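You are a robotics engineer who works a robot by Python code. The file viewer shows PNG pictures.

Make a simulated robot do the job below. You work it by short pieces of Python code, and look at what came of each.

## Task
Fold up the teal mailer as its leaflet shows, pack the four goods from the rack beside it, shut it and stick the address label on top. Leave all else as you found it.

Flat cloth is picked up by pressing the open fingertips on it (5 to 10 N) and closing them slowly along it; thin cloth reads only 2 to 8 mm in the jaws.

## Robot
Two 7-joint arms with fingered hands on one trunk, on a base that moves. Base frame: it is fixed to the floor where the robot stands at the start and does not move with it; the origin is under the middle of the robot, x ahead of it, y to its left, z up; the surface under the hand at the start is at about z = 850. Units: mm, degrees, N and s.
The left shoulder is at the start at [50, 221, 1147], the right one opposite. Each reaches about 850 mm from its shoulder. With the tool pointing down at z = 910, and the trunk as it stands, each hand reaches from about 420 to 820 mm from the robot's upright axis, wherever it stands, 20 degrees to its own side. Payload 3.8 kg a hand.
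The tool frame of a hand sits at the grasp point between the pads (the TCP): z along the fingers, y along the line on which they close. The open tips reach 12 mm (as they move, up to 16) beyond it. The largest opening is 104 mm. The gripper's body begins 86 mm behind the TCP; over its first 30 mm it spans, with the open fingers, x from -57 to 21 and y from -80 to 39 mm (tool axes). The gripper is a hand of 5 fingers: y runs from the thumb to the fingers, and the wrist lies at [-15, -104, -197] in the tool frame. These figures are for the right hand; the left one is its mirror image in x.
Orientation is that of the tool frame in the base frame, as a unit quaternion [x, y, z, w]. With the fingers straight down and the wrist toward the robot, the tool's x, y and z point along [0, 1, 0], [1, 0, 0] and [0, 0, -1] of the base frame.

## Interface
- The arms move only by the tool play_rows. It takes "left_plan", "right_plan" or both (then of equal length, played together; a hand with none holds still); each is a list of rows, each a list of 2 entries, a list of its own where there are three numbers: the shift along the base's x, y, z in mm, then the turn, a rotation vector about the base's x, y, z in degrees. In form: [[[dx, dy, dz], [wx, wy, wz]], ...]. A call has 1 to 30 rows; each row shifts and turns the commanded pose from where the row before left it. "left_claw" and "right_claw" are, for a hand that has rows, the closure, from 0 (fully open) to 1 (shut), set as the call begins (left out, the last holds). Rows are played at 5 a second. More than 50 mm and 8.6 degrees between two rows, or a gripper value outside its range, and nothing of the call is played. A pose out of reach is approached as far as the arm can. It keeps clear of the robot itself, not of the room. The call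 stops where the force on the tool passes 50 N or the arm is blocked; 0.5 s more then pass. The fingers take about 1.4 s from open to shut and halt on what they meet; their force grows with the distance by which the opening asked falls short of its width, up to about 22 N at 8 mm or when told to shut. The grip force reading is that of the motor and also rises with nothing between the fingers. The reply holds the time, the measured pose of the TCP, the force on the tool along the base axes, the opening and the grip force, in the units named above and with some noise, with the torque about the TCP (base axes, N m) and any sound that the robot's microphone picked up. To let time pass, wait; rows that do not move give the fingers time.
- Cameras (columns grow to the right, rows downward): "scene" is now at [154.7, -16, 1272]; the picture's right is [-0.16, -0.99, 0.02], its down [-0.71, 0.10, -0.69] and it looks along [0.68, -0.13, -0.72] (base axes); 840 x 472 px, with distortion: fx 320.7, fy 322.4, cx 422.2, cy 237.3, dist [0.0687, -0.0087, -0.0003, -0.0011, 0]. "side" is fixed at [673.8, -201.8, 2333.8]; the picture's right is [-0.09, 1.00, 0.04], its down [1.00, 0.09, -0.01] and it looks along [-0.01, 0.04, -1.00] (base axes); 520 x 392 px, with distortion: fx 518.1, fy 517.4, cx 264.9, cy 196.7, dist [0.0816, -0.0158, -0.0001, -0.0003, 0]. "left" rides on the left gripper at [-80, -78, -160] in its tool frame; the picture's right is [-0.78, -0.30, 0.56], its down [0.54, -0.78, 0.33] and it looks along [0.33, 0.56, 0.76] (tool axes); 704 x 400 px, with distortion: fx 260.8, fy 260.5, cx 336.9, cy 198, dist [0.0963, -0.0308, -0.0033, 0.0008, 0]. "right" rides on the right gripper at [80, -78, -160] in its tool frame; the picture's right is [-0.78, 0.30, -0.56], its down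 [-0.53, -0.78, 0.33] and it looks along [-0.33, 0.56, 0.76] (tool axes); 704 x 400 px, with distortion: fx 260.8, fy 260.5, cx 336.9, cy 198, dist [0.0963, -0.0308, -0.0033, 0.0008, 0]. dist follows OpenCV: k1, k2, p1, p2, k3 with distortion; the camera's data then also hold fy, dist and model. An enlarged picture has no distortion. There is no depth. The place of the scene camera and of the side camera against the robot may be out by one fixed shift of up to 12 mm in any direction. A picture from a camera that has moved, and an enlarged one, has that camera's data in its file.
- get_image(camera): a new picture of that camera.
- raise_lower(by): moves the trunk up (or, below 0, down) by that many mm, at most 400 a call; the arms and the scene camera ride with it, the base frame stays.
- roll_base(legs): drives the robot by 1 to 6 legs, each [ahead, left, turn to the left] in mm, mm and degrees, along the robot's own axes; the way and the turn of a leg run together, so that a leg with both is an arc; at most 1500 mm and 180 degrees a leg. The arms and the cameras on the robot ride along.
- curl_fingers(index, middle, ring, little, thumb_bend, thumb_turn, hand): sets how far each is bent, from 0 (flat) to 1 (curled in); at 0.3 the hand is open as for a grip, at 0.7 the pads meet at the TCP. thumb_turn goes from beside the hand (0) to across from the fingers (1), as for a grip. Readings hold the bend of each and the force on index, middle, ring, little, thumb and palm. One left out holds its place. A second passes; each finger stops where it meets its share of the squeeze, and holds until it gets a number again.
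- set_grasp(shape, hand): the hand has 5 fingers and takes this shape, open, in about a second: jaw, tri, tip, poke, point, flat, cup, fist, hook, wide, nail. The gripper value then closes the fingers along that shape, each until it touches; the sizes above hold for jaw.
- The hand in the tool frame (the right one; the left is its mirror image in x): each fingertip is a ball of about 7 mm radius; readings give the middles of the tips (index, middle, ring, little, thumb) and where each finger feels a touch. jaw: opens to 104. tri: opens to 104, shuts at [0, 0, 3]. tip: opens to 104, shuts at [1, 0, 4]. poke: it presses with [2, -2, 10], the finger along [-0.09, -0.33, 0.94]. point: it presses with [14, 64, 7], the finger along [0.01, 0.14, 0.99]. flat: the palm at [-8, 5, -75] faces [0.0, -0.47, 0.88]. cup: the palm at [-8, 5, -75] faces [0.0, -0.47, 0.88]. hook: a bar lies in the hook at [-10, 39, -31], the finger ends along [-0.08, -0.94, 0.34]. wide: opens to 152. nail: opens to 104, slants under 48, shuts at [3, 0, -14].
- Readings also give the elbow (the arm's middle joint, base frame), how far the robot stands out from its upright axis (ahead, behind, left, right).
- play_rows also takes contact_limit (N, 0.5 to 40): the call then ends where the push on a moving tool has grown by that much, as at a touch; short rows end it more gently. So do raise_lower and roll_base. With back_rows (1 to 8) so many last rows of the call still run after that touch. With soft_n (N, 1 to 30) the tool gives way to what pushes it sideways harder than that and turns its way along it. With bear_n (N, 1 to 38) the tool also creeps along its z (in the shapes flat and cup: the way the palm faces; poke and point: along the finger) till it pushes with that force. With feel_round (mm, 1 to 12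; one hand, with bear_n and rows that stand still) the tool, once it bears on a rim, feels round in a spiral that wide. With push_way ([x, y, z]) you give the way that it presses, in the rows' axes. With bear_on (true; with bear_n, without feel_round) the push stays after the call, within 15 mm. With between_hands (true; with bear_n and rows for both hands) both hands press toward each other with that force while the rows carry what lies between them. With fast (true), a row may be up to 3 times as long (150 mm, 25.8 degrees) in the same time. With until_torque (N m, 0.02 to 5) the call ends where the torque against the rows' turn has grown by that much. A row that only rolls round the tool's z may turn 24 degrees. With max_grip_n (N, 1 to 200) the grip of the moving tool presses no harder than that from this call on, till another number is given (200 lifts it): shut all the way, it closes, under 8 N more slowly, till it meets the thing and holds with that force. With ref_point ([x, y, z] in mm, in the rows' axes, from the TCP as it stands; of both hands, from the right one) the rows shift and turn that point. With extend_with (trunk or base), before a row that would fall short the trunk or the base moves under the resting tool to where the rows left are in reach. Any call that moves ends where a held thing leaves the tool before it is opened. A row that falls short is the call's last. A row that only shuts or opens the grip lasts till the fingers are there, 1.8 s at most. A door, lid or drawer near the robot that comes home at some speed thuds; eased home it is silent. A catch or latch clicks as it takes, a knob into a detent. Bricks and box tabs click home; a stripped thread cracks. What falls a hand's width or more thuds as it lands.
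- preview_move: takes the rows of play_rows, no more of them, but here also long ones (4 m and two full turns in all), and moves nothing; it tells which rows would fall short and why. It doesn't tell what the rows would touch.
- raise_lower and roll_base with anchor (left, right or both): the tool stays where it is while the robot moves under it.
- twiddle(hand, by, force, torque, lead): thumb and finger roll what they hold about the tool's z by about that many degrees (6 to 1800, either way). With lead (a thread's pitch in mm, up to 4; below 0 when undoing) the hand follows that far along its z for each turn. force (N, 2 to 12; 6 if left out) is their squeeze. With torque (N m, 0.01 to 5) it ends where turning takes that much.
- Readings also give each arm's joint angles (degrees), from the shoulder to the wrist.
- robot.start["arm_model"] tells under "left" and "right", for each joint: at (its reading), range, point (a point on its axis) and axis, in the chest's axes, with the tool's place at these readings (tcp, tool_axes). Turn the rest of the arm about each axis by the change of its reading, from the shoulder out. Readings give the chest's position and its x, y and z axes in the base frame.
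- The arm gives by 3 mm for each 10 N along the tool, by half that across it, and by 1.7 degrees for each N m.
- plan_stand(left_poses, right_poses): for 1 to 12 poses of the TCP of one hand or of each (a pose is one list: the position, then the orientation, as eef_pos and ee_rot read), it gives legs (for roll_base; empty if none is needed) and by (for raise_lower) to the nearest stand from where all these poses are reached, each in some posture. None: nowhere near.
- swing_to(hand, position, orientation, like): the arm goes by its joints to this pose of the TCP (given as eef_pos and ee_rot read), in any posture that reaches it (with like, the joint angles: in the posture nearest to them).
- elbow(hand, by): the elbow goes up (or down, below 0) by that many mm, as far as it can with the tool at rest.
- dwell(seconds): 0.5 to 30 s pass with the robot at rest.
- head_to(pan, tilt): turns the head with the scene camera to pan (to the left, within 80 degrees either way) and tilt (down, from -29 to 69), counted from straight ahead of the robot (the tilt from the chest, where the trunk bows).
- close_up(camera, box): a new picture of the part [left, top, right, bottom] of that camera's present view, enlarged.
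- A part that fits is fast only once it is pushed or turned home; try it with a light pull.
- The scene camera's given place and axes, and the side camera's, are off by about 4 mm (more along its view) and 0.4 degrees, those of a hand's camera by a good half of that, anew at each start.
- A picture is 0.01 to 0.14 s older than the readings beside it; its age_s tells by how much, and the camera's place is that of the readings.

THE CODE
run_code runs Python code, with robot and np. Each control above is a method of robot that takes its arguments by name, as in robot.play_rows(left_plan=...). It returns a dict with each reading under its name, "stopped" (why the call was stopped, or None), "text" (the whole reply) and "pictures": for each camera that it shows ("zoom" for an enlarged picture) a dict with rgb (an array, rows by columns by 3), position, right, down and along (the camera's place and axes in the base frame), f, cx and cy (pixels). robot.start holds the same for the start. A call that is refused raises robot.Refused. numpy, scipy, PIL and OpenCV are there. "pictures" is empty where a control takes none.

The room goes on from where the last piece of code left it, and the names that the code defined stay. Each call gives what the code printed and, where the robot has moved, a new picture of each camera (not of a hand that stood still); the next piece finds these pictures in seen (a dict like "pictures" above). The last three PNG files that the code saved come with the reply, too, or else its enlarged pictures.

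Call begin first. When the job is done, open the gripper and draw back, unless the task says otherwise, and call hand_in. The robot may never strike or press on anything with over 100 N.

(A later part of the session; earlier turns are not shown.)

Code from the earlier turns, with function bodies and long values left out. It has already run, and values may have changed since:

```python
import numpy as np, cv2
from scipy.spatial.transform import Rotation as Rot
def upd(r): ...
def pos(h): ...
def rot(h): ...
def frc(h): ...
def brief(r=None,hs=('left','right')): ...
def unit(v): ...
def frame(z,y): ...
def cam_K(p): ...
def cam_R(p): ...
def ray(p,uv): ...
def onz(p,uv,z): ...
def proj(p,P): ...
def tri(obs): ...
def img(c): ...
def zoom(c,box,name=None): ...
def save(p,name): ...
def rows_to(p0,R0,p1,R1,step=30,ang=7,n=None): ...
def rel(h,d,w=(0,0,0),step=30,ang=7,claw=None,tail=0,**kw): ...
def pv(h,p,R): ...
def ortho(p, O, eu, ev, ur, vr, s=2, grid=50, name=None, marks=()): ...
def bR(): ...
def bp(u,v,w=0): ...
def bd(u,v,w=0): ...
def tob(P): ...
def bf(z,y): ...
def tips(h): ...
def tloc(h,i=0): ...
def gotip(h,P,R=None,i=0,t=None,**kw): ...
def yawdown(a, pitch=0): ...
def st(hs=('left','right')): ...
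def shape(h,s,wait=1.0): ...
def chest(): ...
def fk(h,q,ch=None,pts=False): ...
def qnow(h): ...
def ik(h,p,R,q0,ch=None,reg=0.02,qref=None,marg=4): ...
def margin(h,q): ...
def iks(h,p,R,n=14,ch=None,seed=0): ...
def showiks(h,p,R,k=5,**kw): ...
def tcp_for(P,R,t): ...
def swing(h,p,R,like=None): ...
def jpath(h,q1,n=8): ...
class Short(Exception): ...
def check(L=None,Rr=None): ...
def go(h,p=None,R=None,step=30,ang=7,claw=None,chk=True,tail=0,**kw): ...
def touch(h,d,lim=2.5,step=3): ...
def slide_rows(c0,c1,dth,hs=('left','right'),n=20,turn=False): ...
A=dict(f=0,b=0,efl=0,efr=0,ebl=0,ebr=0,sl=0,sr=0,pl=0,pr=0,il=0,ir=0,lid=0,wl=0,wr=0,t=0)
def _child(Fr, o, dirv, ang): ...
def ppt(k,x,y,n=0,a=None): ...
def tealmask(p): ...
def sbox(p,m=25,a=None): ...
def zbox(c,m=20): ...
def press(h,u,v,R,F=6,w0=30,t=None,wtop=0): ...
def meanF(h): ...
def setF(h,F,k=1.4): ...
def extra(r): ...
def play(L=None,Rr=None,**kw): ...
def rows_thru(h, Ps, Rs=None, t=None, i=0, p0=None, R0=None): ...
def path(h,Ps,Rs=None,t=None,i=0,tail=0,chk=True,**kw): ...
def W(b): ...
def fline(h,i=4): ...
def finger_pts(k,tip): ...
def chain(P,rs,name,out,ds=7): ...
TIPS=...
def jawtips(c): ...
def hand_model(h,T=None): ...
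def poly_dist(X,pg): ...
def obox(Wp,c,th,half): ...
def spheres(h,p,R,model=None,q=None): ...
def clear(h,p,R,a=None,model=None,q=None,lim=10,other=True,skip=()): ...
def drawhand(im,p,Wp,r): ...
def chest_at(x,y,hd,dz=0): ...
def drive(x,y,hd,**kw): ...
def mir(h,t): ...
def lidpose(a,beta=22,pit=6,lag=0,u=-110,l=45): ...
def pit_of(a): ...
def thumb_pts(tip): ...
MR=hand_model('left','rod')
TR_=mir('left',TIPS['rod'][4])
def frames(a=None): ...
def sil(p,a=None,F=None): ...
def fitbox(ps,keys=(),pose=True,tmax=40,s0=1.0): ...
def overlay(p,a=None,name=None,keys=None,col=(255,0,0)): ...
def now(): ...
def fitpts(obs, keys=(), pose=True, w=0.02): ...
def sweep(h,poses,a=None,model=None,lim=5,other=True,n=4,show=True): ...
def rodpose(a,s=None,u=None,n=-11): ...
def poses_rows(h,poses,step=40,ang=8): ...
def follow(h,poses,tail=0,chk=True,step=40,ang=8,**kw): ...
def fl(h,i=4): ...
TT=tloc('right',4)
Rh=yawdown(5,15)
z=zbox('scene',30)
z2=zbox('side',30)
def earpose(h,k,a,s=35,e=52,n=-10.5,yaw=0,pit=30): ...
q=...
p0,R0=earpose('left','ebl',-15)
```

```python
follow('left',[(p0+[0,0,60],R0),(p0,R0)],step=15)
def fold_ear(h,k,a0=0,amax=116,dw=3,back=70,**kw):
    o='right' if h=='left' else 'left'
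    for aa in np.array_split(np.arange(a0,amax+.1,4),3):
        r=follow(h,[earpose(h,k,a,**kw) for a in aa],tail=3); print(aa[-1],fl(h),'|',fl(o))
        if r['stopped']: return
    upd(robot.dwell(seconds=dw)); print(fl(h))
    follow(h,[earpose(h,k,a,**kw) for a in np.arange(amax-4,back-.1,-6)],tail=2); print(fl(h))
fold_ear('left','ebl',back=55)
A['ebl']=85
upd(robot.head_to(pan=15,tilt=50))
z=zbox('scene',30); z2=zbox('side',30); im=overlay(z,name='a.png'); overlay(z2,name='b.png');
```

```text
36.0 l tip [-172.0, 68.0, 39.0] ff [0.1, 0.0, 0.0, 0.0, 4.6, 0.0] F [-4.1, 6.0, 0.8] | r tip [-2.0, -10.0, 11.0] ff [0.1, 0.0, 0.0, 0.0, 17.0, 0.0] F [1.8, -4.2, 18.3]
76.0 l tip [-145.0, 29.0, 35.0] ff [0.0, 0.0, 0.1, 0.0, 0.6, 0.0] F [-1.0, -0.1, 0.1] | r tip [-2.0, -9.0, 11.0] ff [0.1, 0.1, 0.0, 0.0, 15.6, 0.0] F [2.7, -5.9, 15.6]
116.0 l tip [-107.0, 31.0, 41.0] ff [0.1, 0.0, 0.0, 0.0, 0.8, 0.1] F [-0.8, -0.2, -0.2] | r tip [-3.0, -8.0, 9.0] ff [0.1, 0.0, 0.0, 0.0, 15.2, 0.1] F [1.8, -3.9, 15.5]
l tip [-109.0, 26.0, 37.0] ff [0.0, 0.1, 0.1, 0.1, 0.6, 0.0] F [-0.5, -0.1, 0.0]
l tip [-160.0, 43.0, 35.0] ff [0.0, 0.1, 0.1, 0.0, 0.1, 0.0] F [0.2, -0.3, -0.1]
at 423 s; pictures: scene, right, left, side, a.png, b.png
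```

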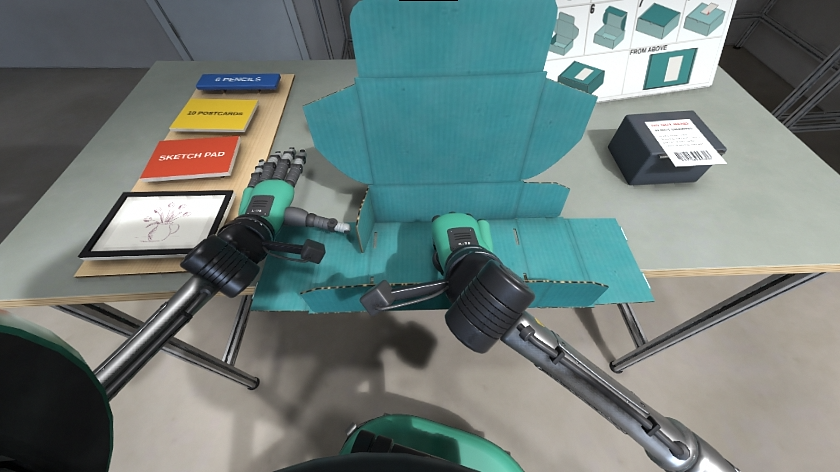

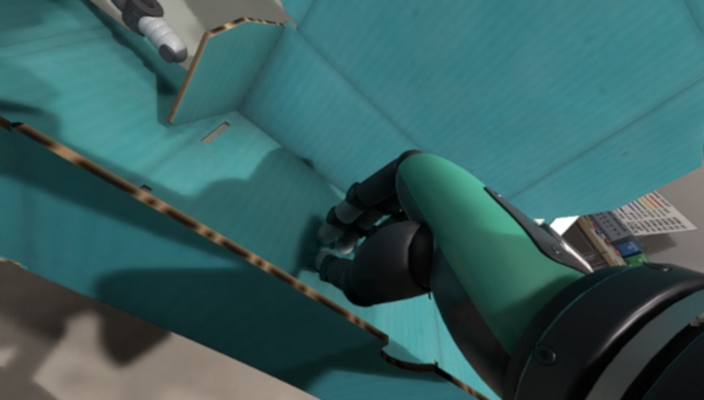

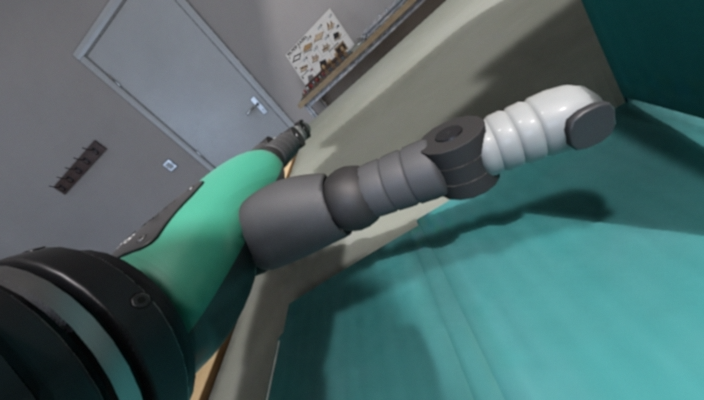

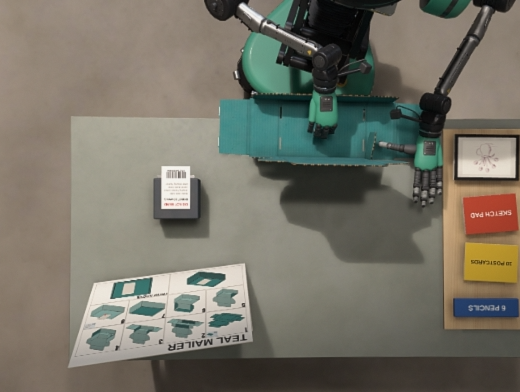

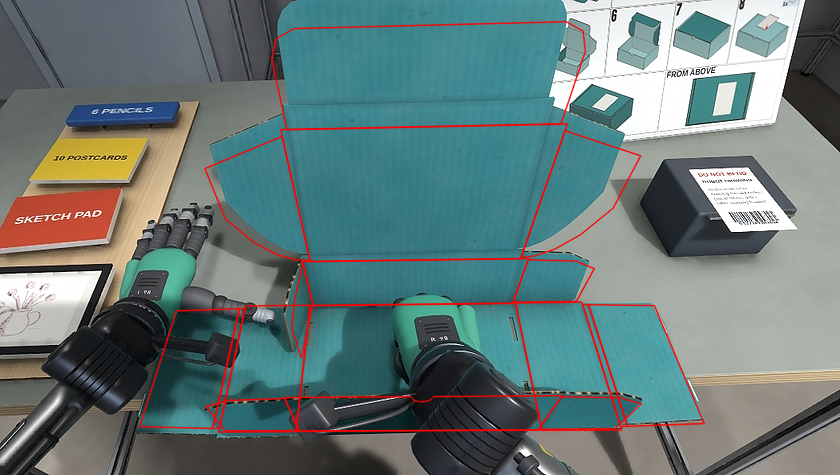

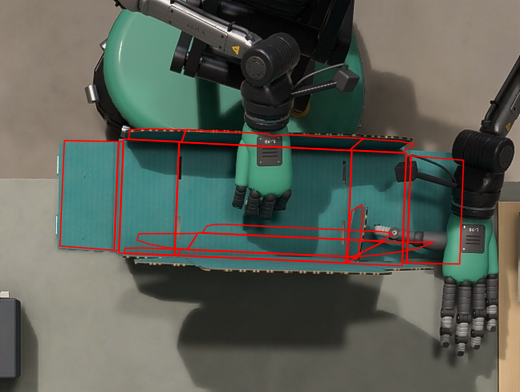

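```python
A.update(b=84,lid=0,ebl=72)
z=zbox('scene',30); z2=zbox('side',30); fitbox([z,z2],['b','lid','f'])
a=zoom('scene',[320,165,420,265]); save(np.hstack([a['rgb'][:,180:660],overlay(a)[:,180:660]]),'a.png')
b=zoom('scene',[500,150,660,270]); save(b,'b.png')
c=zoom('right',[140,0,320,160]); save(np.hstack([c['rgb'],overlay(c)]),'c.png')
```

```text
fit [445.7   9.4 853. ] 3.7 {'b': 82.2, 'lid': -0.2, 'f': 67.7} 19315 1s
at 423 s; pictures: a.png, b.png, c.png
```

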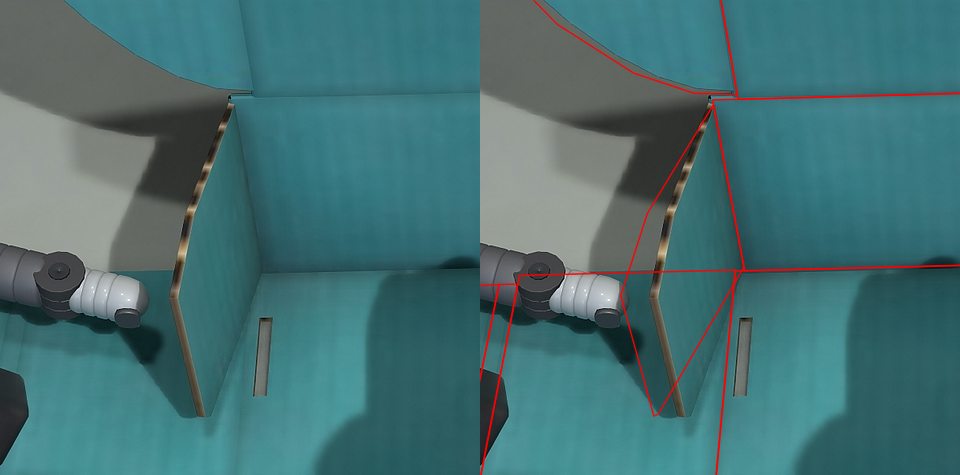

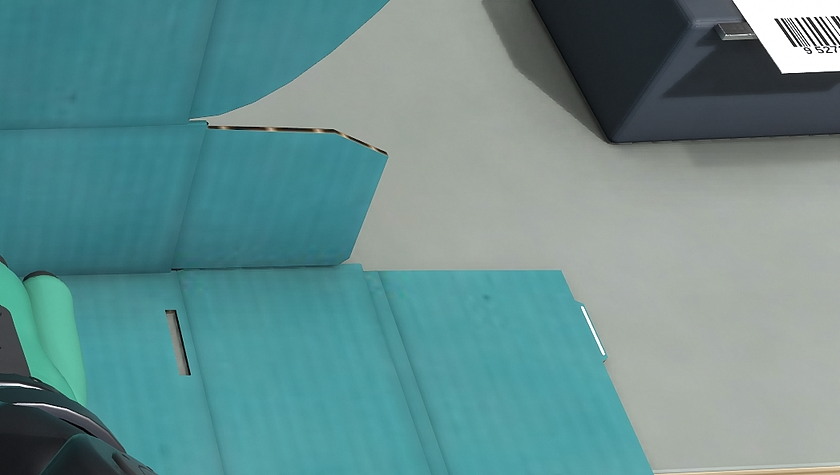

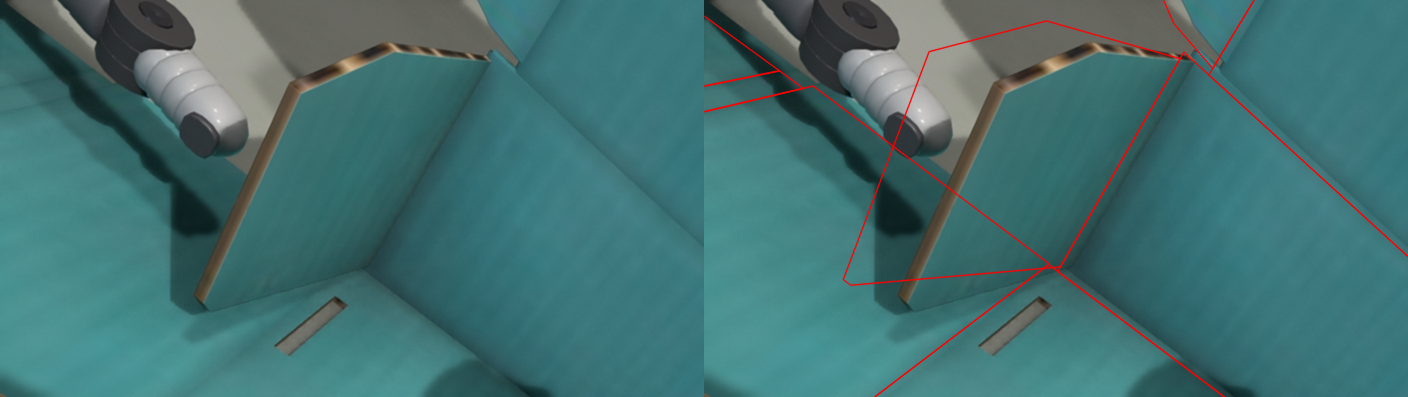

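```python
A.update(f=89,ebl=80,b=84)
obs=[(a,(207+180,416),'ebl',3,75.5),(a,(178+180,293),'ebl',62,76.5),(a,(193+180,213),'ebl',75,52),(a,(234+180,102),'ebl',78,0),(a,(260+180,271),'b',-122.5,0),
(c,(208,308),'ebl',3,75.5),(c,(305,92),'ebl',62,76.5),(c,(397,52),'ebl',75,52),(c,(490,63),'ebl',78,0),(c,(364,268),'b',-122.5,0),
(b,(208,128),'ebr',78,0),(b,(386,156),'ebr',62,76.5),(b,(561,271),'ir',76,78),(b,(360,265),'sr',82.5,80.5)]
fitpts(obs,['b','ebl','ebr','sr'])
fitbox([z,z2],['lid'],pose=False)
overlay(z,name='a.png');
```

```text
fit [447.1   9.3 853. ] 3.4 {'b': 80.7, 'ebl': 82.7, 'ebr': 1.1, 'sr': -0.4} res mm [2.9 2.6 3.2 2.  2.8 3.6 2.2 2.7 3.2 2.6 1.7 2.  1.  1.4]
fit [447.1   9.3 853. ] 3.4 {'lid': 2.8} 20275 0s
at 423 s; pictures: a.png
```

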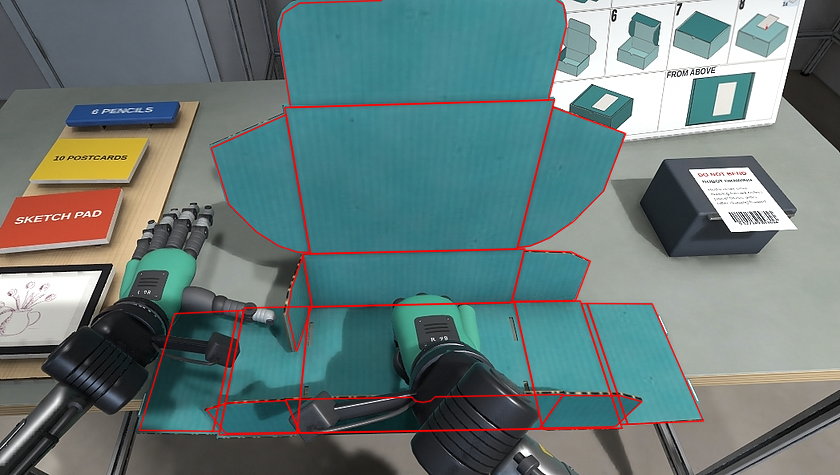

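```python
bx=[290,0,620,330]
z0=zoom('scene',bx)
upd(robot.dwell(seconds=30)); upd(robot.dwell(seconds=30))
z1=zoom('scene',bx)
d=np.abs(z1['rgb'].astype(int)-z0['rgb'].astype(int)).max(2)
save(np.clip(d*4,0,255).astype(np.uint8),'a.png')
z=zbox('scene',30); z2=zbox('side',30); fitbox([z,z2],['lid'],pose=False); now()
```

```text
fit [447.1   9.3 853. ] 3.4 {'lid': 2.8} 20214 0s
03:56 sim 483.2
at 483 s; pictures: scene, side, a.png
```

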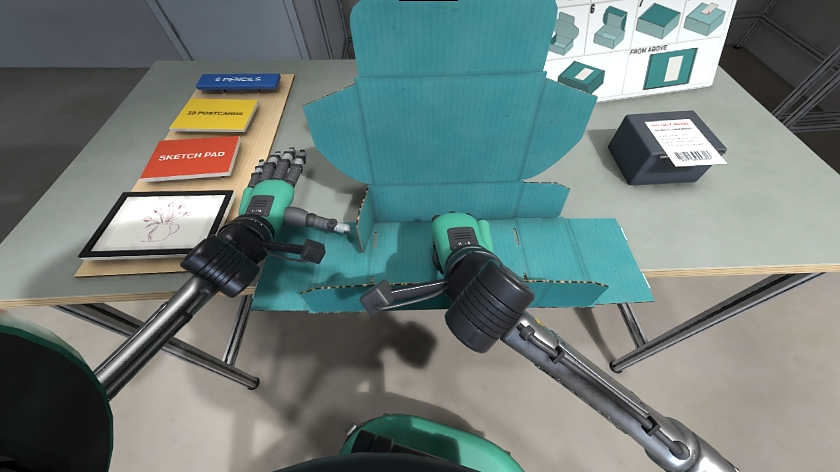

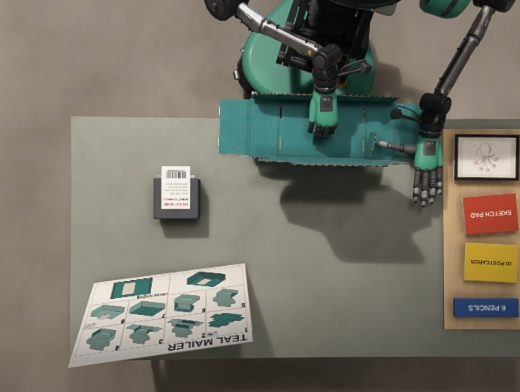

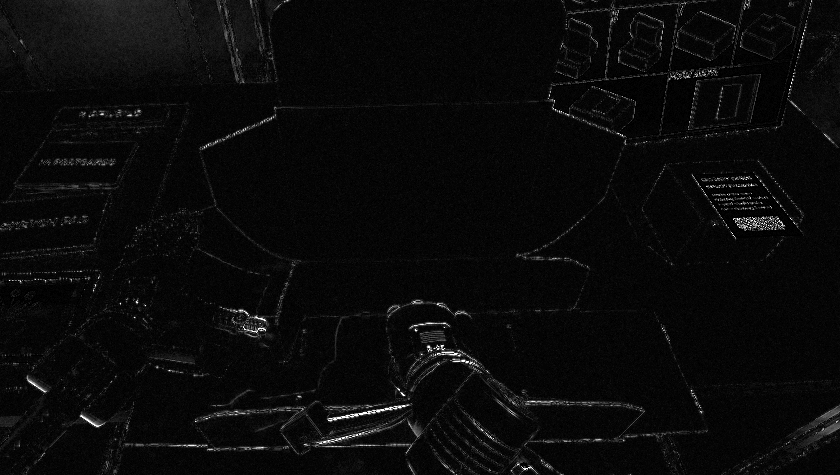

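```python
A.update(lid=2)
kw=dict(s=17,e=55,pit=27)
p0,R0=earpose('left','efl',-14,**kw)
pa=tcp_for(bp(-222,30,30),R0,TR_); pb=tcp_for(bp(-222,-108,25),R0,TR_)
sweep('left',[(pa,R0),(pb,R0),(p0,R0)],lim=8)
q=qnow('left')
for a in (0,30,60,90,116):
    p,R=earpose('left','efl',a,**kw); q,e=ik('left',p,R,q); print(a,q.round().astype(int).tolist(),round(e,1),clear('left',p,R,{'efl':max(a,0)},MR,q,lim=8))
```

```text
leg 0 ikerr 0.0 q [-37, 37, 17, 125, -6, -31, 52] [(-16.3, 'wrist', 'rack'), (-13.0, 'little', 'rack'), (-12.0, 'palm', 'rack'), (-11.5, 'ring', 'rack')]
 leg 1 ikerr 0.0 q [-62, 13, 23, 139, -13, -15, 44] [(-18.0, 'little', 'rack'), (-14.9, 'ring', 'rack'), (-13.3, 'palm', 'rack'), (-6.4, 'wrist', 'rack'), (4.0, 'middle', 'rack')]
 leg 2 ikerr 0.0 q [-57, 7, 14, 140, -20, -19, 40] [(-20.1, 'little', 'rack'), (-2.7, 'ring', 'rack')]
0 [-56, 14, 14, 139, -26, -22, 51] 0.0 [(-2.3, 'thumb', 'efl')]
30 [-50, 19, 13, 136, -23, -27, 50] 0.0 [(0.0, 'thumb', 'efl')]
60 [-43, 21, 10, 134, -22, -32, 49] 0.0 [(-0.0, 'thumb', 'efl')]
90 [-37, 20, 5, 133, -24, -36, 47] 0.0 [(0.0, 'thumb', 'efl')]
116 [-35, 17, 0, 133, -28, -38, 46] 0.0 [(-6.2, 'camera', 'f'), (-3.3, 'camera', 'efl'), (-0.0, 'thumb', 'efl')]
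at 483 s; pictures: none, as the robot has not moved
```

```python
sweep('left',[(pos('left')+bd(-25,0,130),rot('left'))],lim=8)
rel('left',bd(-25,0,130),step=15)
sweep('right',[(pos('right')+bd(0,0,110),rot('right'))],lim=3)
rel('right',bd(0,0,110),step=15)
r=upd(robot.roll_base(legs=[[-150,-45,0]])); print(r['robot x, y, heading'])
go('right',pos('right')+[0,-120,40],yawdown(15,15))
drive(-100,5,3)
shape('left','point',3)
upd(robot.head_to(pan=-2,tilt=38))
z=zbox('scene',30); z2=zbox('side',30); fitbox([z,z2],['lid']); overlay(z,name='a.png'); st()
```

```text
leg 0 ikerr 0.6 q [-31, 45, 26, 140, 10, -52, 46] []
 leg 0 ikerr 0.0 q [34, 12, -57, 131, -3, -96, 43] []
[-98.4, 15.1, -11.8]
base [-102.6, 8.0, 3.3] None 
fit [445.5   9.4 853. ] 3.7 {'lid': 1.4} 19257 1s
left idx [-408.7  -49.1  138.6] thumb [-394.8  -87.7  147.1] F(uvw) [ 0.3 -0.6  0. ] ff [0.1, 0.1, 0.0, 0.0, 0.0, 0.1] w 0.1 elb [-185.  443. 1024.] q [-32, 46, 26, 140, 10, -51, 47]
right idx [  13.4 -127.6  154.7] thumb [  27.6 -140.5  150.1] F(uvw) [-0.3  0.1 -0.3] ff [0.0, 0.0, 0.0, 0.0, 0.0, 0.1] w 4.1 elb [  80. -350.  966.] q [28, 33, -30, 141, 29, -85, 26]
at 499 s; pictures: scene, right, left, side, a.png
```

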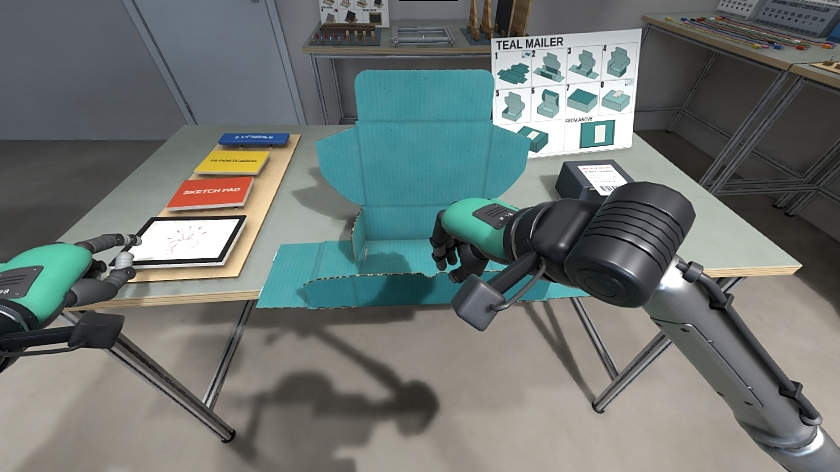

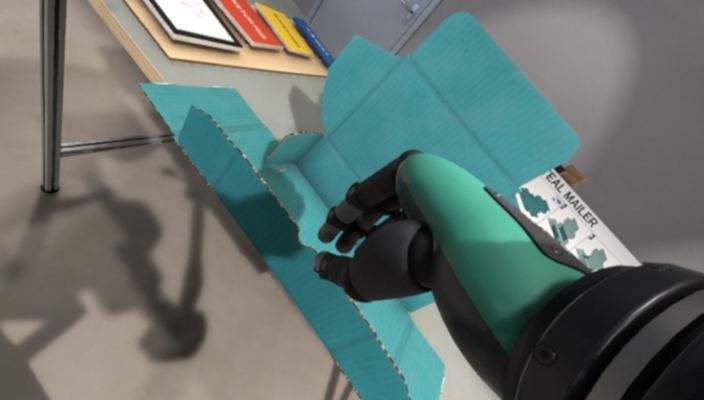

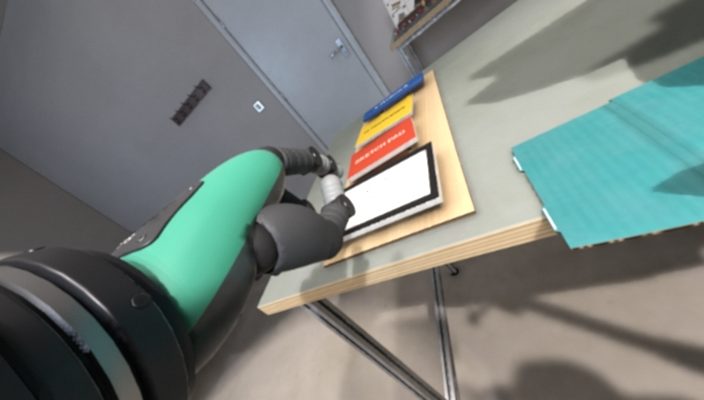

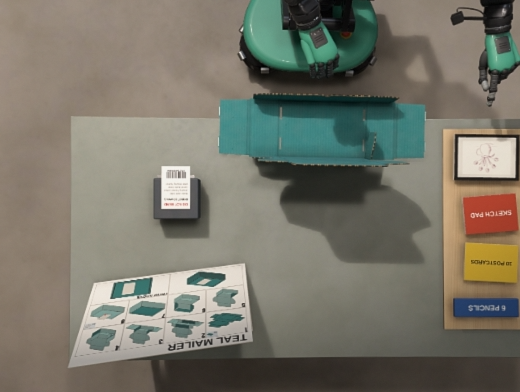

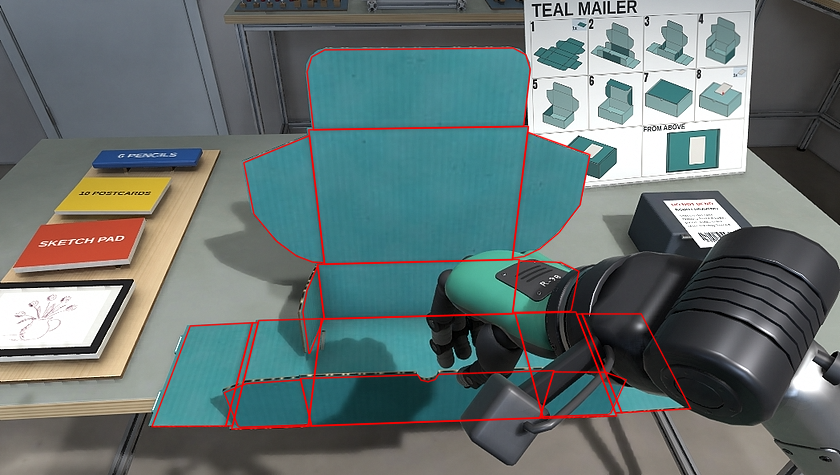

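```python
Rp=yawdown(0,28); MS=hand_model('right')
fw=(Rp.apply(MS[0])@bd(0,1,0)+MS[1]); hz=Rp.apply(MS[0])[:,2]
print('front-most',fw[hz<45].max(),hz[hz<45][fw[hz<45].argmax()])
reach=fw[hz<45].max()
p1=bp(-10,-86-reach-12,32)
sweep('right',[(p1+[0,0,90],Rp),(p1,Rp)],lim=8)
follow('right',[(p1+[0,0,90],Rp),(p1,Rp)],step=20)
rel('right',bd(0,29,0),step=2.5); print(fl('right',0))
rel('right',bd(0,-15,0)); rel('right',[0,0,110])
z=zbox('scene',30); z2=zbox('side',30); fitbox([z,z2],['lid']); overlay(z,name='a.png');
```

```text
front-most 22.587312757282312 15.334969437545432
 leg 0 ikerr 9.0 q [26, 22, -55, 136, -25, -92, 53] []
 leg 1 ikerr 0.0 q [19, 27, -60, 127, -33, -80, 64] []
r tip [-17.0, -83.0, 33.0] ff [0.0, 0.5, 0.2, 0.1, 0.1, 0.0] F [0.0, 0.0, 0.0]
fit [450.4  11.1 853. ] 3.7 {'lid': 2.8} 20470 1s
at 507 s; pictures: scene, right, side, a.png
```

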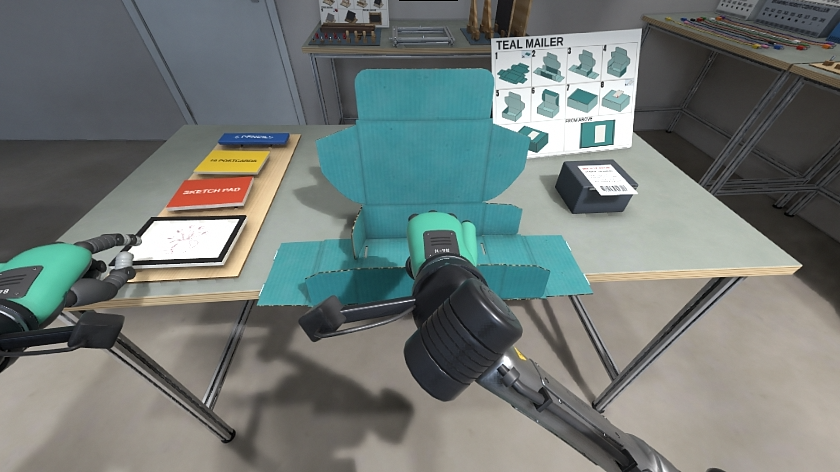

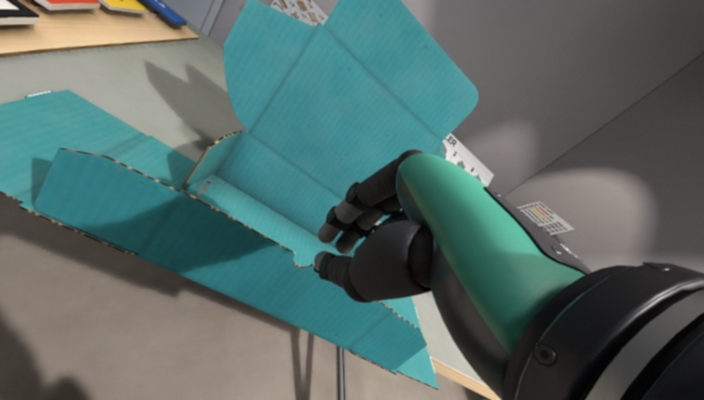

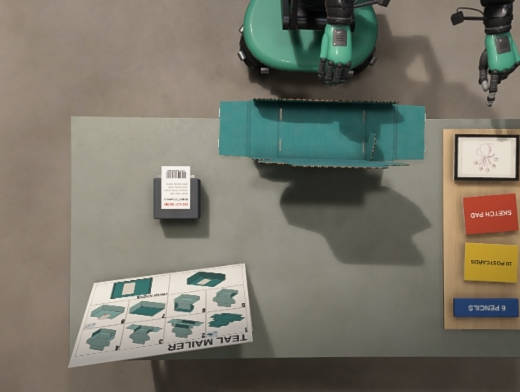

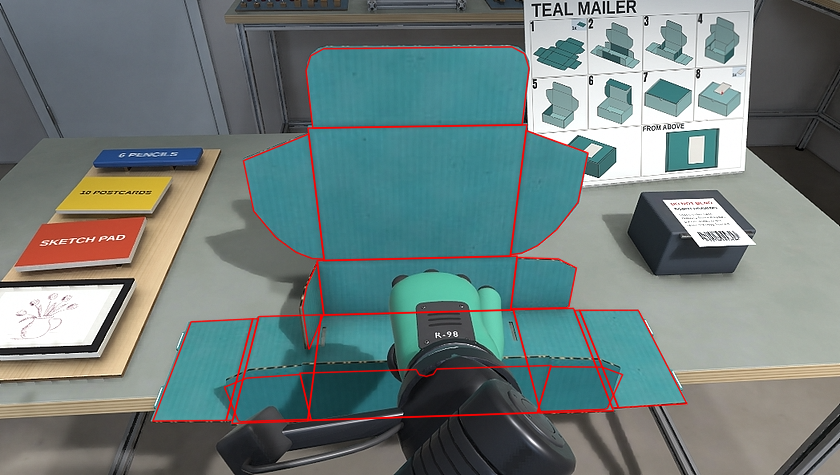

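```python
A['f']=97
lib=r'''
def hold(h,u,v,R,F=12,via=110):
    TT=tloc(h,4); top=tcp_for(bp(u,v,via),R,TT); low=tcp_for(bp(u,v,20),R,TT)
    up=pos(h).copy(); up[2]=max(up[2],top[2])
    sweep(h,[(up,rot(h)),(top,R),(low,R)],lim=2)
    follow(h,[(up,rot(h)),(top,R)],step=30); follow(h,[(low,R)],step=15)
    r=rel(h,[0,0,-20],step=2,contact_limit=5)
    if not r['stopped']: print('NO TOUCH'); return
    setF(h,F); print(fl(h))
'''
open('lib18.py','w').write(lib); exec(lib)
hold('right',35,12,yawdown(25,10))
TP=tloc('left',0); print(TP); MP=hand_model('left')
Rl=yawdown(-15,0)
ps=[(tcp_for(bp(-200,-60,150),Rl,TP),Rl),(tcp_for(bp(-105,-48,110),Rl,TP),Rl),(tcp_for(bp(-105,-48,72),Rl,TP),Rl),(tcp_for(bp(-105,-78,72),Rl,TP),Rl)]
sweep('left',ps,lim=6)
```

```text
leg 0 ikerr 0.0 q [27, 18, -51, 135, -23, -93, 48] []
 leg 1 ikerr 0.0 q [43, 21, -32, 104, 30, -77, 14] []
 leg 2 ikerr 0.0 q [35, 22, -35, 99, 25, -65, 13] []
stopped: stopped in row 8 (right hand): the force on the tool changed by as much as was asked; the comma
r tip [34.0, 13.0, 10.0] ff [0.0, 0.0, 0.1, 0.0, 12.3, 0.0] F [2.5, -3.0, 12.1]
[-14.2  62.8   0.1]
 leg 0 ikerr 7.1 q [30, 53, -16, 134, 51, -90, 31] []
 leg 1 ikerr 0.0 q [38, 38, -35, 129, 34, -94, 38] []
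 leg 2 ikerr 0.0 q [33, 39, -37, 128, 30, -88, 38] []
 leg 3 ikerr 0.0 q [30, 42, -37, 134, 29, -89, 41] [(-5.5, 'index', 'f')]
at 516 s; pictures: scene, right, side
```

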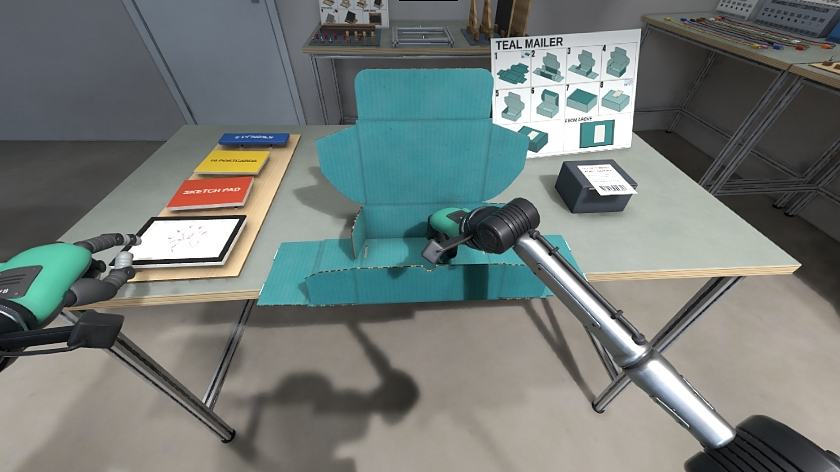

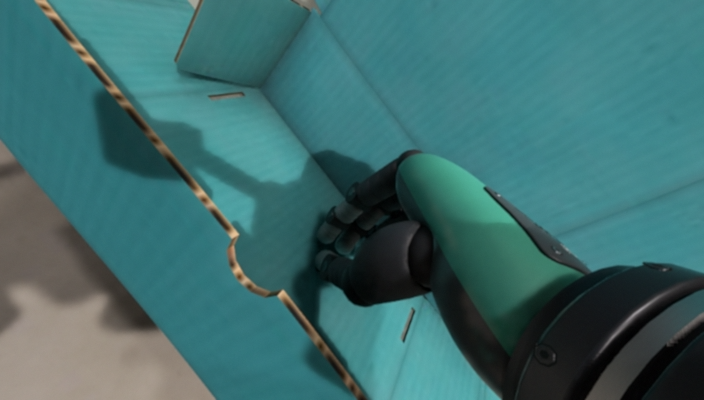

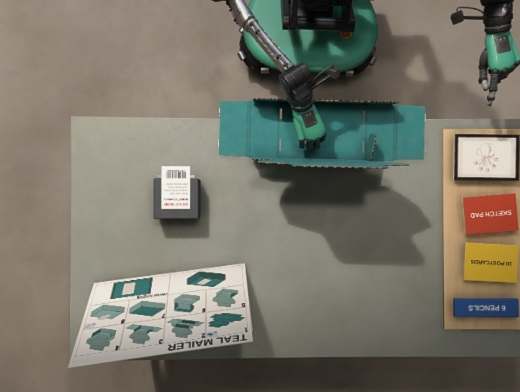

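```python
follow('left',[(tcp_for(bp(-260,-40,120),yawdown(-15,20),TP),yawdown(-15,20))]+ps[:3],step=25)
follow('left',ps[3:],step=3,tail=2); print(fl('left',0))
follow('left',[(tcp_for(bp(-105,-60,72),Rl,TP),Rl),(tcp_for(bp(-105,-60,115),Rl,TP),Rl)],step=10)
A['f']=89
def earpose2(h,k,a,s=18,e=57,n=-10.5,pit=5):
    sg=1 if h=='right' else -1
    R=yawdown(sg*float(np.interp(a,[-15,0,116],[12,12,88])),pit); return tcp_for(W(ppt(k,s,e,n,{k:a})),R,mir(h,TIPS['point'][0])),R
q=qnow('left')
for a in (-14,0,30,60,90,118):
    p,R=earpose2('left','efl',a); q,e=ik('left',p,R,q); print(a,q.round().astype(int).tolist(),round(e,1),clear('left',p,R,{'efl':max(a,0)},MP,q,lim=6))
z=zbox('scene',30); overlay(z,name='a.png');
```

```text
l tip [-105.0, -77.0, 74.0] ff [0.4, 0.0, 0.0, 0.0, 0.1, 0.0] F [-0.1, 0.2, -0.4]
-14 [-58, 118, 31, 140, 18, -51, 97] 0.5 []
0 [-57, 119, 31, 138, 20, -49, 96] 0.0 [(0.3, 'index', 'efl')]
30 [-46, 125, 18, 125, 22, -19, 84] 0.0 [(0.5, 'index', 'efl')]
60 [-49, 136, 18, 109, 18, 7, 82] 0.0 [(0.7, 'index', 'efl')]
90 [-58, 143, 26, 91, 6, 28, 83] 0.0 [(0.7, 'index', 'efl')]
118 [-62, 143, 34, 87, -5, 35, 80] 24.5 [(0.6, 'index', 'efl')]
at 524 s; pictures: scene, right, left, side, a.png
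```

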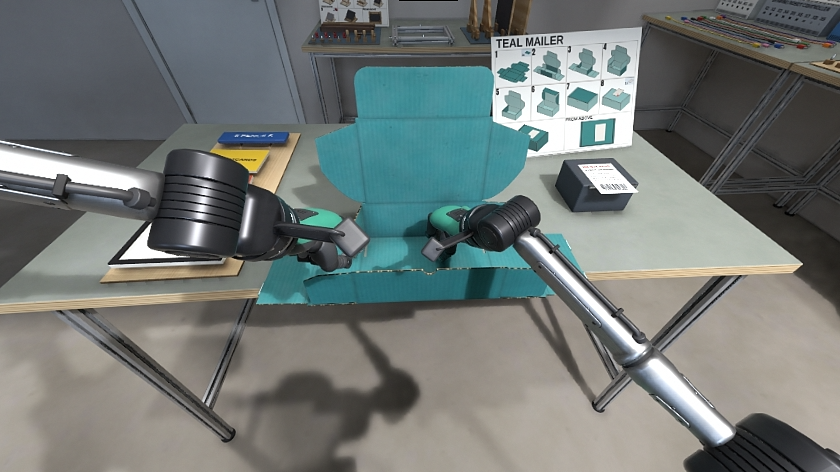

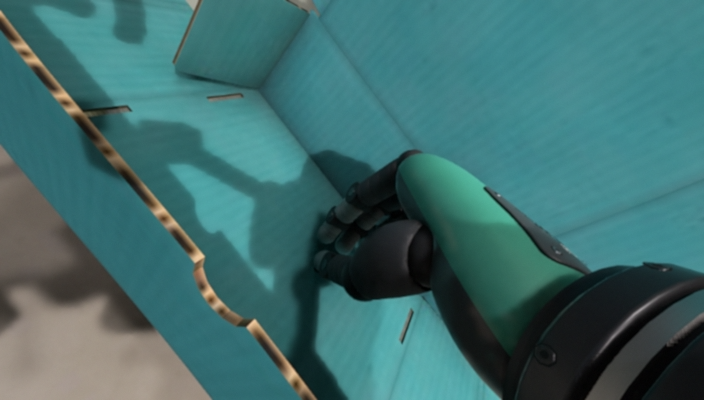

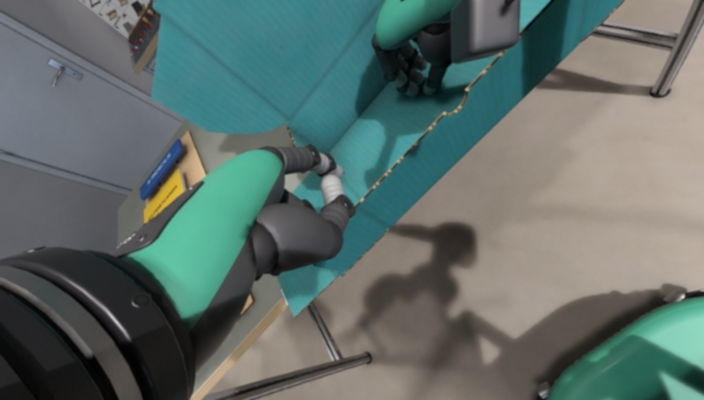

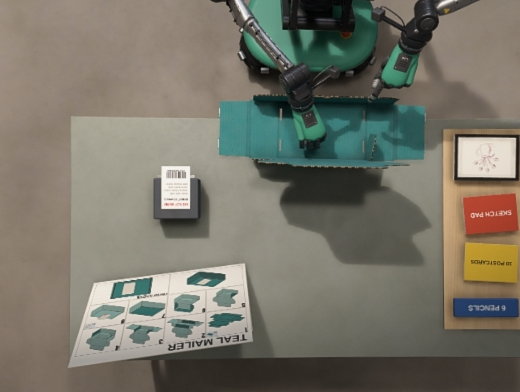

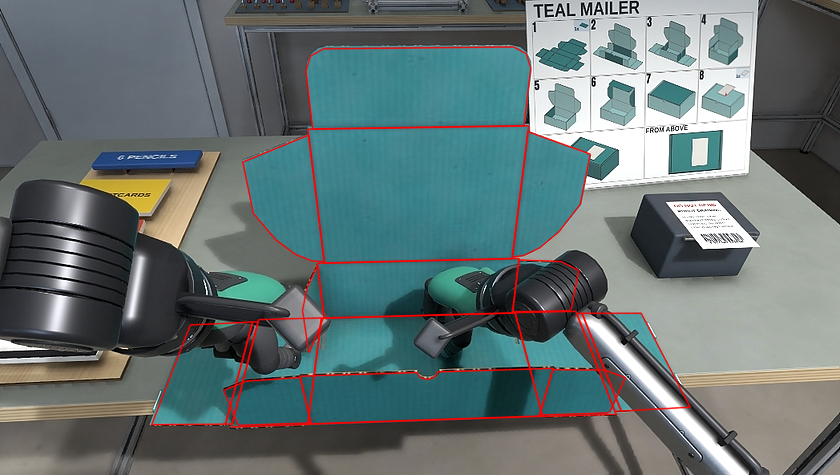

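```python
st(['left'])
r=upd(robot.elbow(hand='left',by=-250)); st(['left'])
q=qnow('left')
for a in (-14,0,30,60,90,118):
    p,R=earpose2('left','efl',a); q,e=ik('left',p,R,q); print(a,q.round().astype(int).tolist(),round(e,1),clear('left',p,R,{'efl':max(a,0)},MP,q,lim=6))
p0,R0=earpose2('left','efl',-14)
sweep('left',[(p0+[0,0,95],R0),(p0,R0)],lim=6)
```

```text
left idx [-104.8  -62.4  114.8] thumb [-108.8  -92.9  142. ] F(uvw) [ 0.8  0.4 -0.2] ff [0.0, 0.1, 0.0, 0.0, 0.1, 0.0] w 96.0 elb [  96.  430. 1328.] q [-41, 137, 41, 132, 61, -46, 84]
  >> right_touch: [-, -, -, -, [2.6, -14.4, 13.1]]
left idx [-105.   -62.7  114.3] thumb [-109.1  -93.2  141.5] F(uvw) [-1.2 -0.6  0.4] ff [0.0, 0.0, 0.1, 0.1, 0.0, 0.1] w 96.0 elb [  92.  465. 1244.] q [-65, 125, 65, 132, 57, -61, 72]
  >> left hand out of reach, approached as far as the arm can: row 1 / right_touch: [-, -, -, -, [2.7, -13.1, 11.9]]
-14 [-62, 115, 35, 140, 19, -52, 93] 0.0 []
0 [-61, 116, 35, 137, 20, -50, 92] 0.0 [(0.3, 'index', 'efl')]
30 [-47, 123, 20, 125, 26, -20, 79] 0.0 [(0.5, 'index', 'efl')]
60 [-49, 137, 17, 108, 22, 7, 78] 0.0 [(0.7, 'index', 'efl')]
90 [-59, 143, 26, 90, 6, 29, 82] 0.0 [(0.7, 'index', 'efl')]
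118 [-62, 143, 33, 87, -4, 35, 79] 25.9 [(0.6, 'index', 'efl')]
 leg 0 ikerr 22.4 q [-62, 106, 59, 140, 54, -59, 65] []
 leg 1 ikerr 19.4 q [-62, 115, 35, 140, 19, -52, 93] []
at 525 s; pictures: scene, right, side
```

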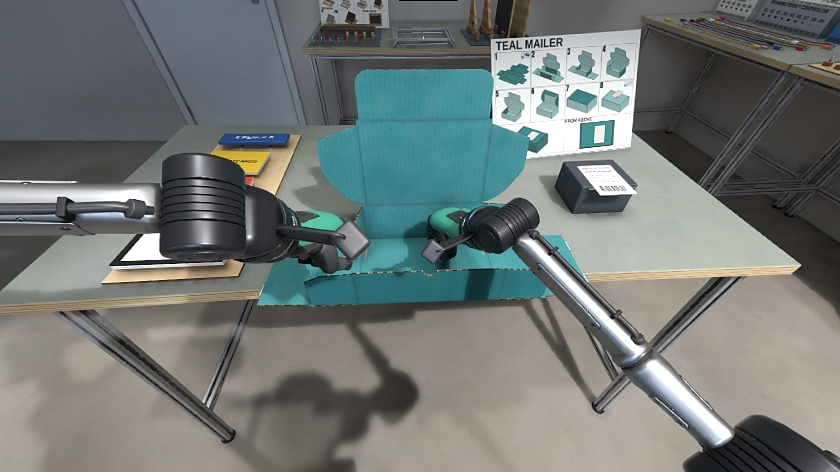

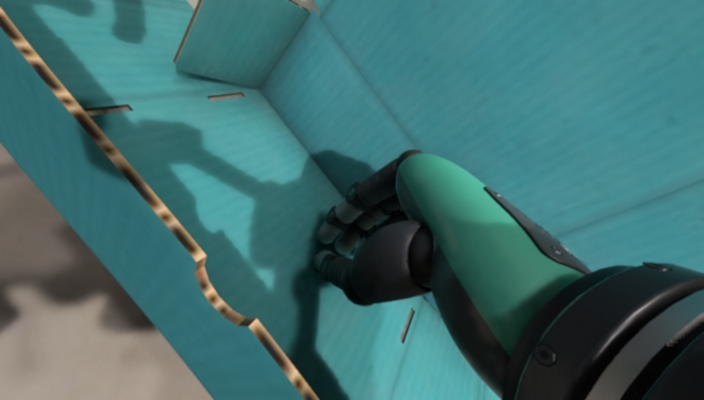

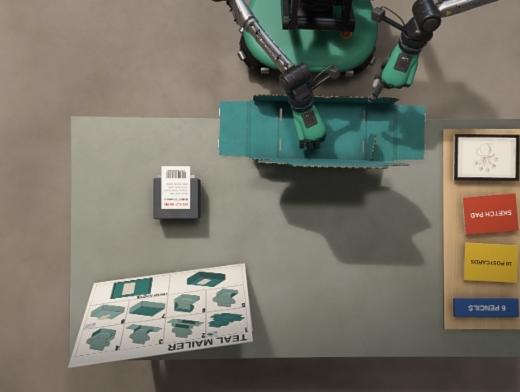

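```python
lib=r'''
QG=np.array([40,40,-30,105,45,-70,10.])
def reposture(h,p,R,qg=None,do=True):
    q,e=ik(h,np.array(p,float),R,QG if qg is None else np.array(qg,float)); q0=qnow(h); worst={}
    o='left' if h=='right' else 'right'; other=spheres(o,pos(o),rot(o),None,qnow(o)); M=hand_model(h)
    for s in np.linspace(0,1,12):
        qq=q0+(q-q0)*s; tp,TR=fk(h,qq)
        for d,k1,k2 in clear(h,tp,Rot.from_matrix(TR),None,M,qq,40,other): worst[(k1,k2)]=min(d,worst.get((k1,k2),99))
    print('q',q.round().astype(int).tolist(),'err',round(e,1),'near',sorted((d,)+k for k,d in worst.items())[:5])
    if do and e<2 and (not worst or min(worst.values())>25): swing(h,p,R,q); print('swung',qnow(h).round())
'''
open('lib19.py','w').write(lib); exec(lib)
Rs=yawdown(-20,5)
print(pv('left',[380,330,1110],Rs))
go('left',[380,330,1110],Rs)
reposture('left',[380,330,1090],Rs); st(['left'])
```

```text
every row is in reach
q [41, 57, -8, 114, 67, -88, 10] err 0.0 near []
swung [ 46.  68. -17. 115.  74. -79.  13.]
left idx [-289.4    3.2  243.2] thumb [-296.7  -29.2  267.4] F(uvw) [-0.6 -0.7 -0.9] ff [0.0, 0.1, 0.1, 0.0, 0.0, 0.0] w 96.0 elb [   7.  500. 1118.] q [46, 68, -17, 115, 74, -79, 13]
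  >> right_touch: [-, -, -, -, [3.8, -13.8, 11.8]]
at 531 s; pictures: scene, left, side
```

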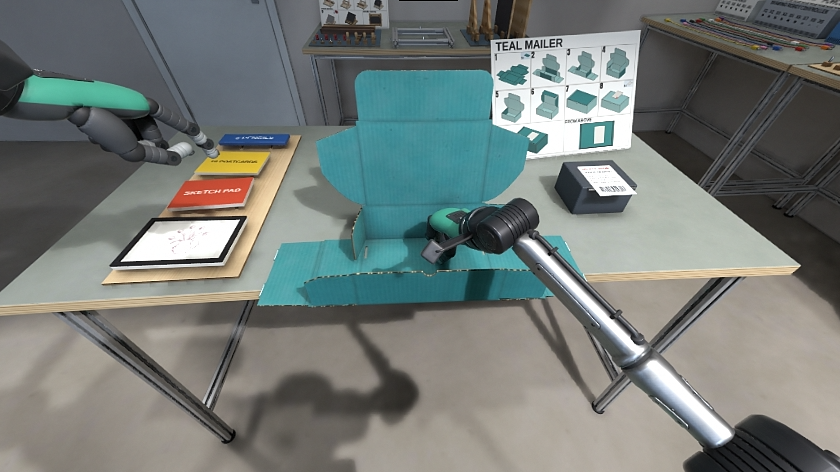

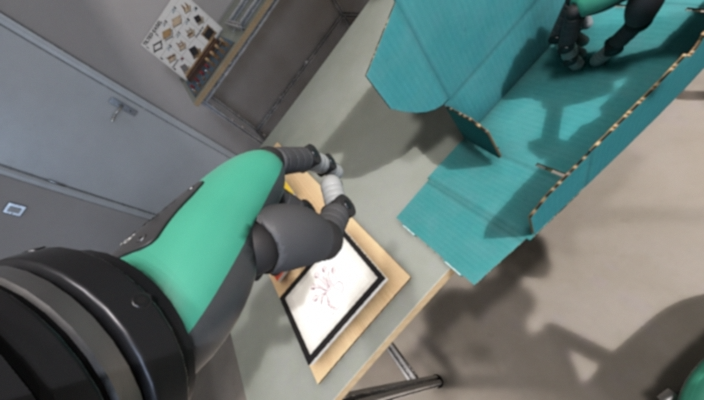

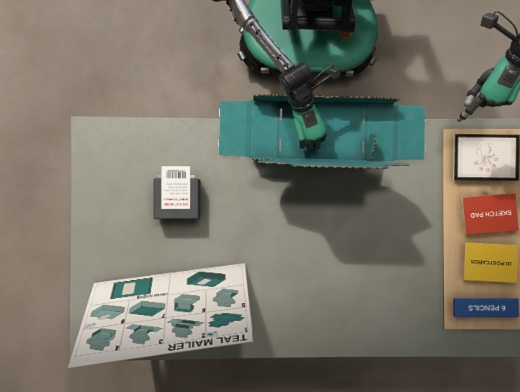

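```python
def earpose2(h,k,a,s=18,e=57,n=-10.5,pit=8):
    sg=1 if h=='right' else -1
    R=yawdown(sg*float(np.interp(a,[-15,0,116],[30,30,88])),pit); return tcp_for(W(ppt(k,s,e,n,{k:a})),R,mir(h,TIPS['point'][0])),R
p0,R0=earpose2('left','efl',-14)
pre=[(tcp_for(bp(-230,-70,140),R0,TP),R0),(tcp_for(bp(-200,-112,100),R0,TP),R0),(p0,R0)]
sweep('left',pre,lim=6)
q=qnow('left')
for a in (-14,0,30,60,90,118):
    p,R=earpose2('left','efl',a); q,e=ik('left',p,R,q); print(a,q.round().astype(int).tolist(),round(e,1),clear('left',p,R,{'efl':max(a,0)},MP,q,lim=4))
follow('left',pre,step=20); st(['left'])
def fold_ear(h,k,fn,a0=0,amax=119,dw=3,back=62,**kw):
    o='right' if h=='left' else 'left'
    for aa in np.array_split(np.linspace(a0,amax,32),4):
        r=follow(h,[fn(h,k,a,**kw) for a in aa],tail=3); print(round(aa[-1]),fl(h,0 if fn is earpose2 else 4),'|',fl(o))
        if r['stopped'] or np.linalg.norm(meanF(h))>4: print('HALT'); return
    upd(robot.dwell(seconds=dw))
    follow(h,[fn(h,k,a,**kw) for a in np.arange(amax-4,back-.1,-6)],tail=2)
fold_ear('left','efl',earpose2)
A['efl']=85
z=zbox('scene',30); overlay(z,name='a.png');
```

```text
leg 0 ikerr 0.0 q [17, 94, -18, 132, 76, -38, 18] []
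 leg 1 ikerr 1.7 q [16, 97, -27, 140, 57, -34, 35] []
 leg 2 ikerr 0.0 q [12, 77, -34, 134, 37, -40, 35] []
-14 [-1, 70, -20, 134, 39, -44, 27] 0.0 []
0 [2, 69, -21, 131, 42, -44, 24] 0.0 [(0.6, 'index', 'efl')]
30 [15, 62, -24, 117, 69, -47, -13] 0.0 [(0.8, 'index', 'efl')]
60 [28, 51, -28, 101, 82, -59, -39] 0.0 [(0.8, 'index', 'efl')]
90 [40, 41, -33, 86, 87, -71, -57] 0.0 [(0.7, 'index', 'efl')]
118 [49, 32, -37, 74, 88, -80, -69] 0.0 [(0.6, 'index', 'efl')]
left idx [-173.6 -105.7   17.4] thumb [-187.2 -137.3   39.9] F(uvw) [ 0.9 -0.7  0.2] ff [0.1, 0.1, 0.0, 0.0, 0.1, 0.1] w 96.0 elb [ -92.  486. 1044.] q [-6, 62, -13, 134, 40, -49, 19]
  >> right_touch: [-, -, -, -, [3.3, -14.5, 11.5]]
27 l tip [-181.0, -68.0, 19.0] ff [1.0, 0.0, 0.1, 0.0, 0.0, 0.0] F [-0.3, -0.7, -0.1] | r tip [33.0, 14.0, 10.0] ff [0.1, 0.1, 0.0, 0.0, 13.3, 0.0] F [1.3, -1.7, 13.4]
58 l tip [-161.0, -38.0, 20.0] ff [0.7, 0.1, 0.1, 0.1, 0.0, 0.0] F [-1.0, -0.5, -0.1] | r tip [33.0, 14.0, 9.0] ff [0.0, 0.0, 0.0, 0.0, 12.6, 0.1] F [1.4, -1.2, 12.4]
88 l tip [-135.0, -24.0, 18.0] ff [0.8, 0.0, 0.0, 0.1, 0.0, 0.0] F [-1.1, -0.6, -0.8] | r tip [36.0, 13.0, 10.0] ff [0.1, 0.0, 0.0, 0.1, 13.0, 0.0] F [1.4, -0.2, 12.9]
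119 l tip [-104.0, -28.0, 20.0] ff [1.1, 0.0, 0.0, 0.0, 0.0, 0.0] F [-1.0, -0.1, -0.3] | r tip [33.0, 13.0, 10.0] ff [0.0, 0.0, 0.0, 0.1, 13.3, 0.0] F [1.2, -1.2, 13.1]
at 551 s; pictures: scene, left, side, a.png
```

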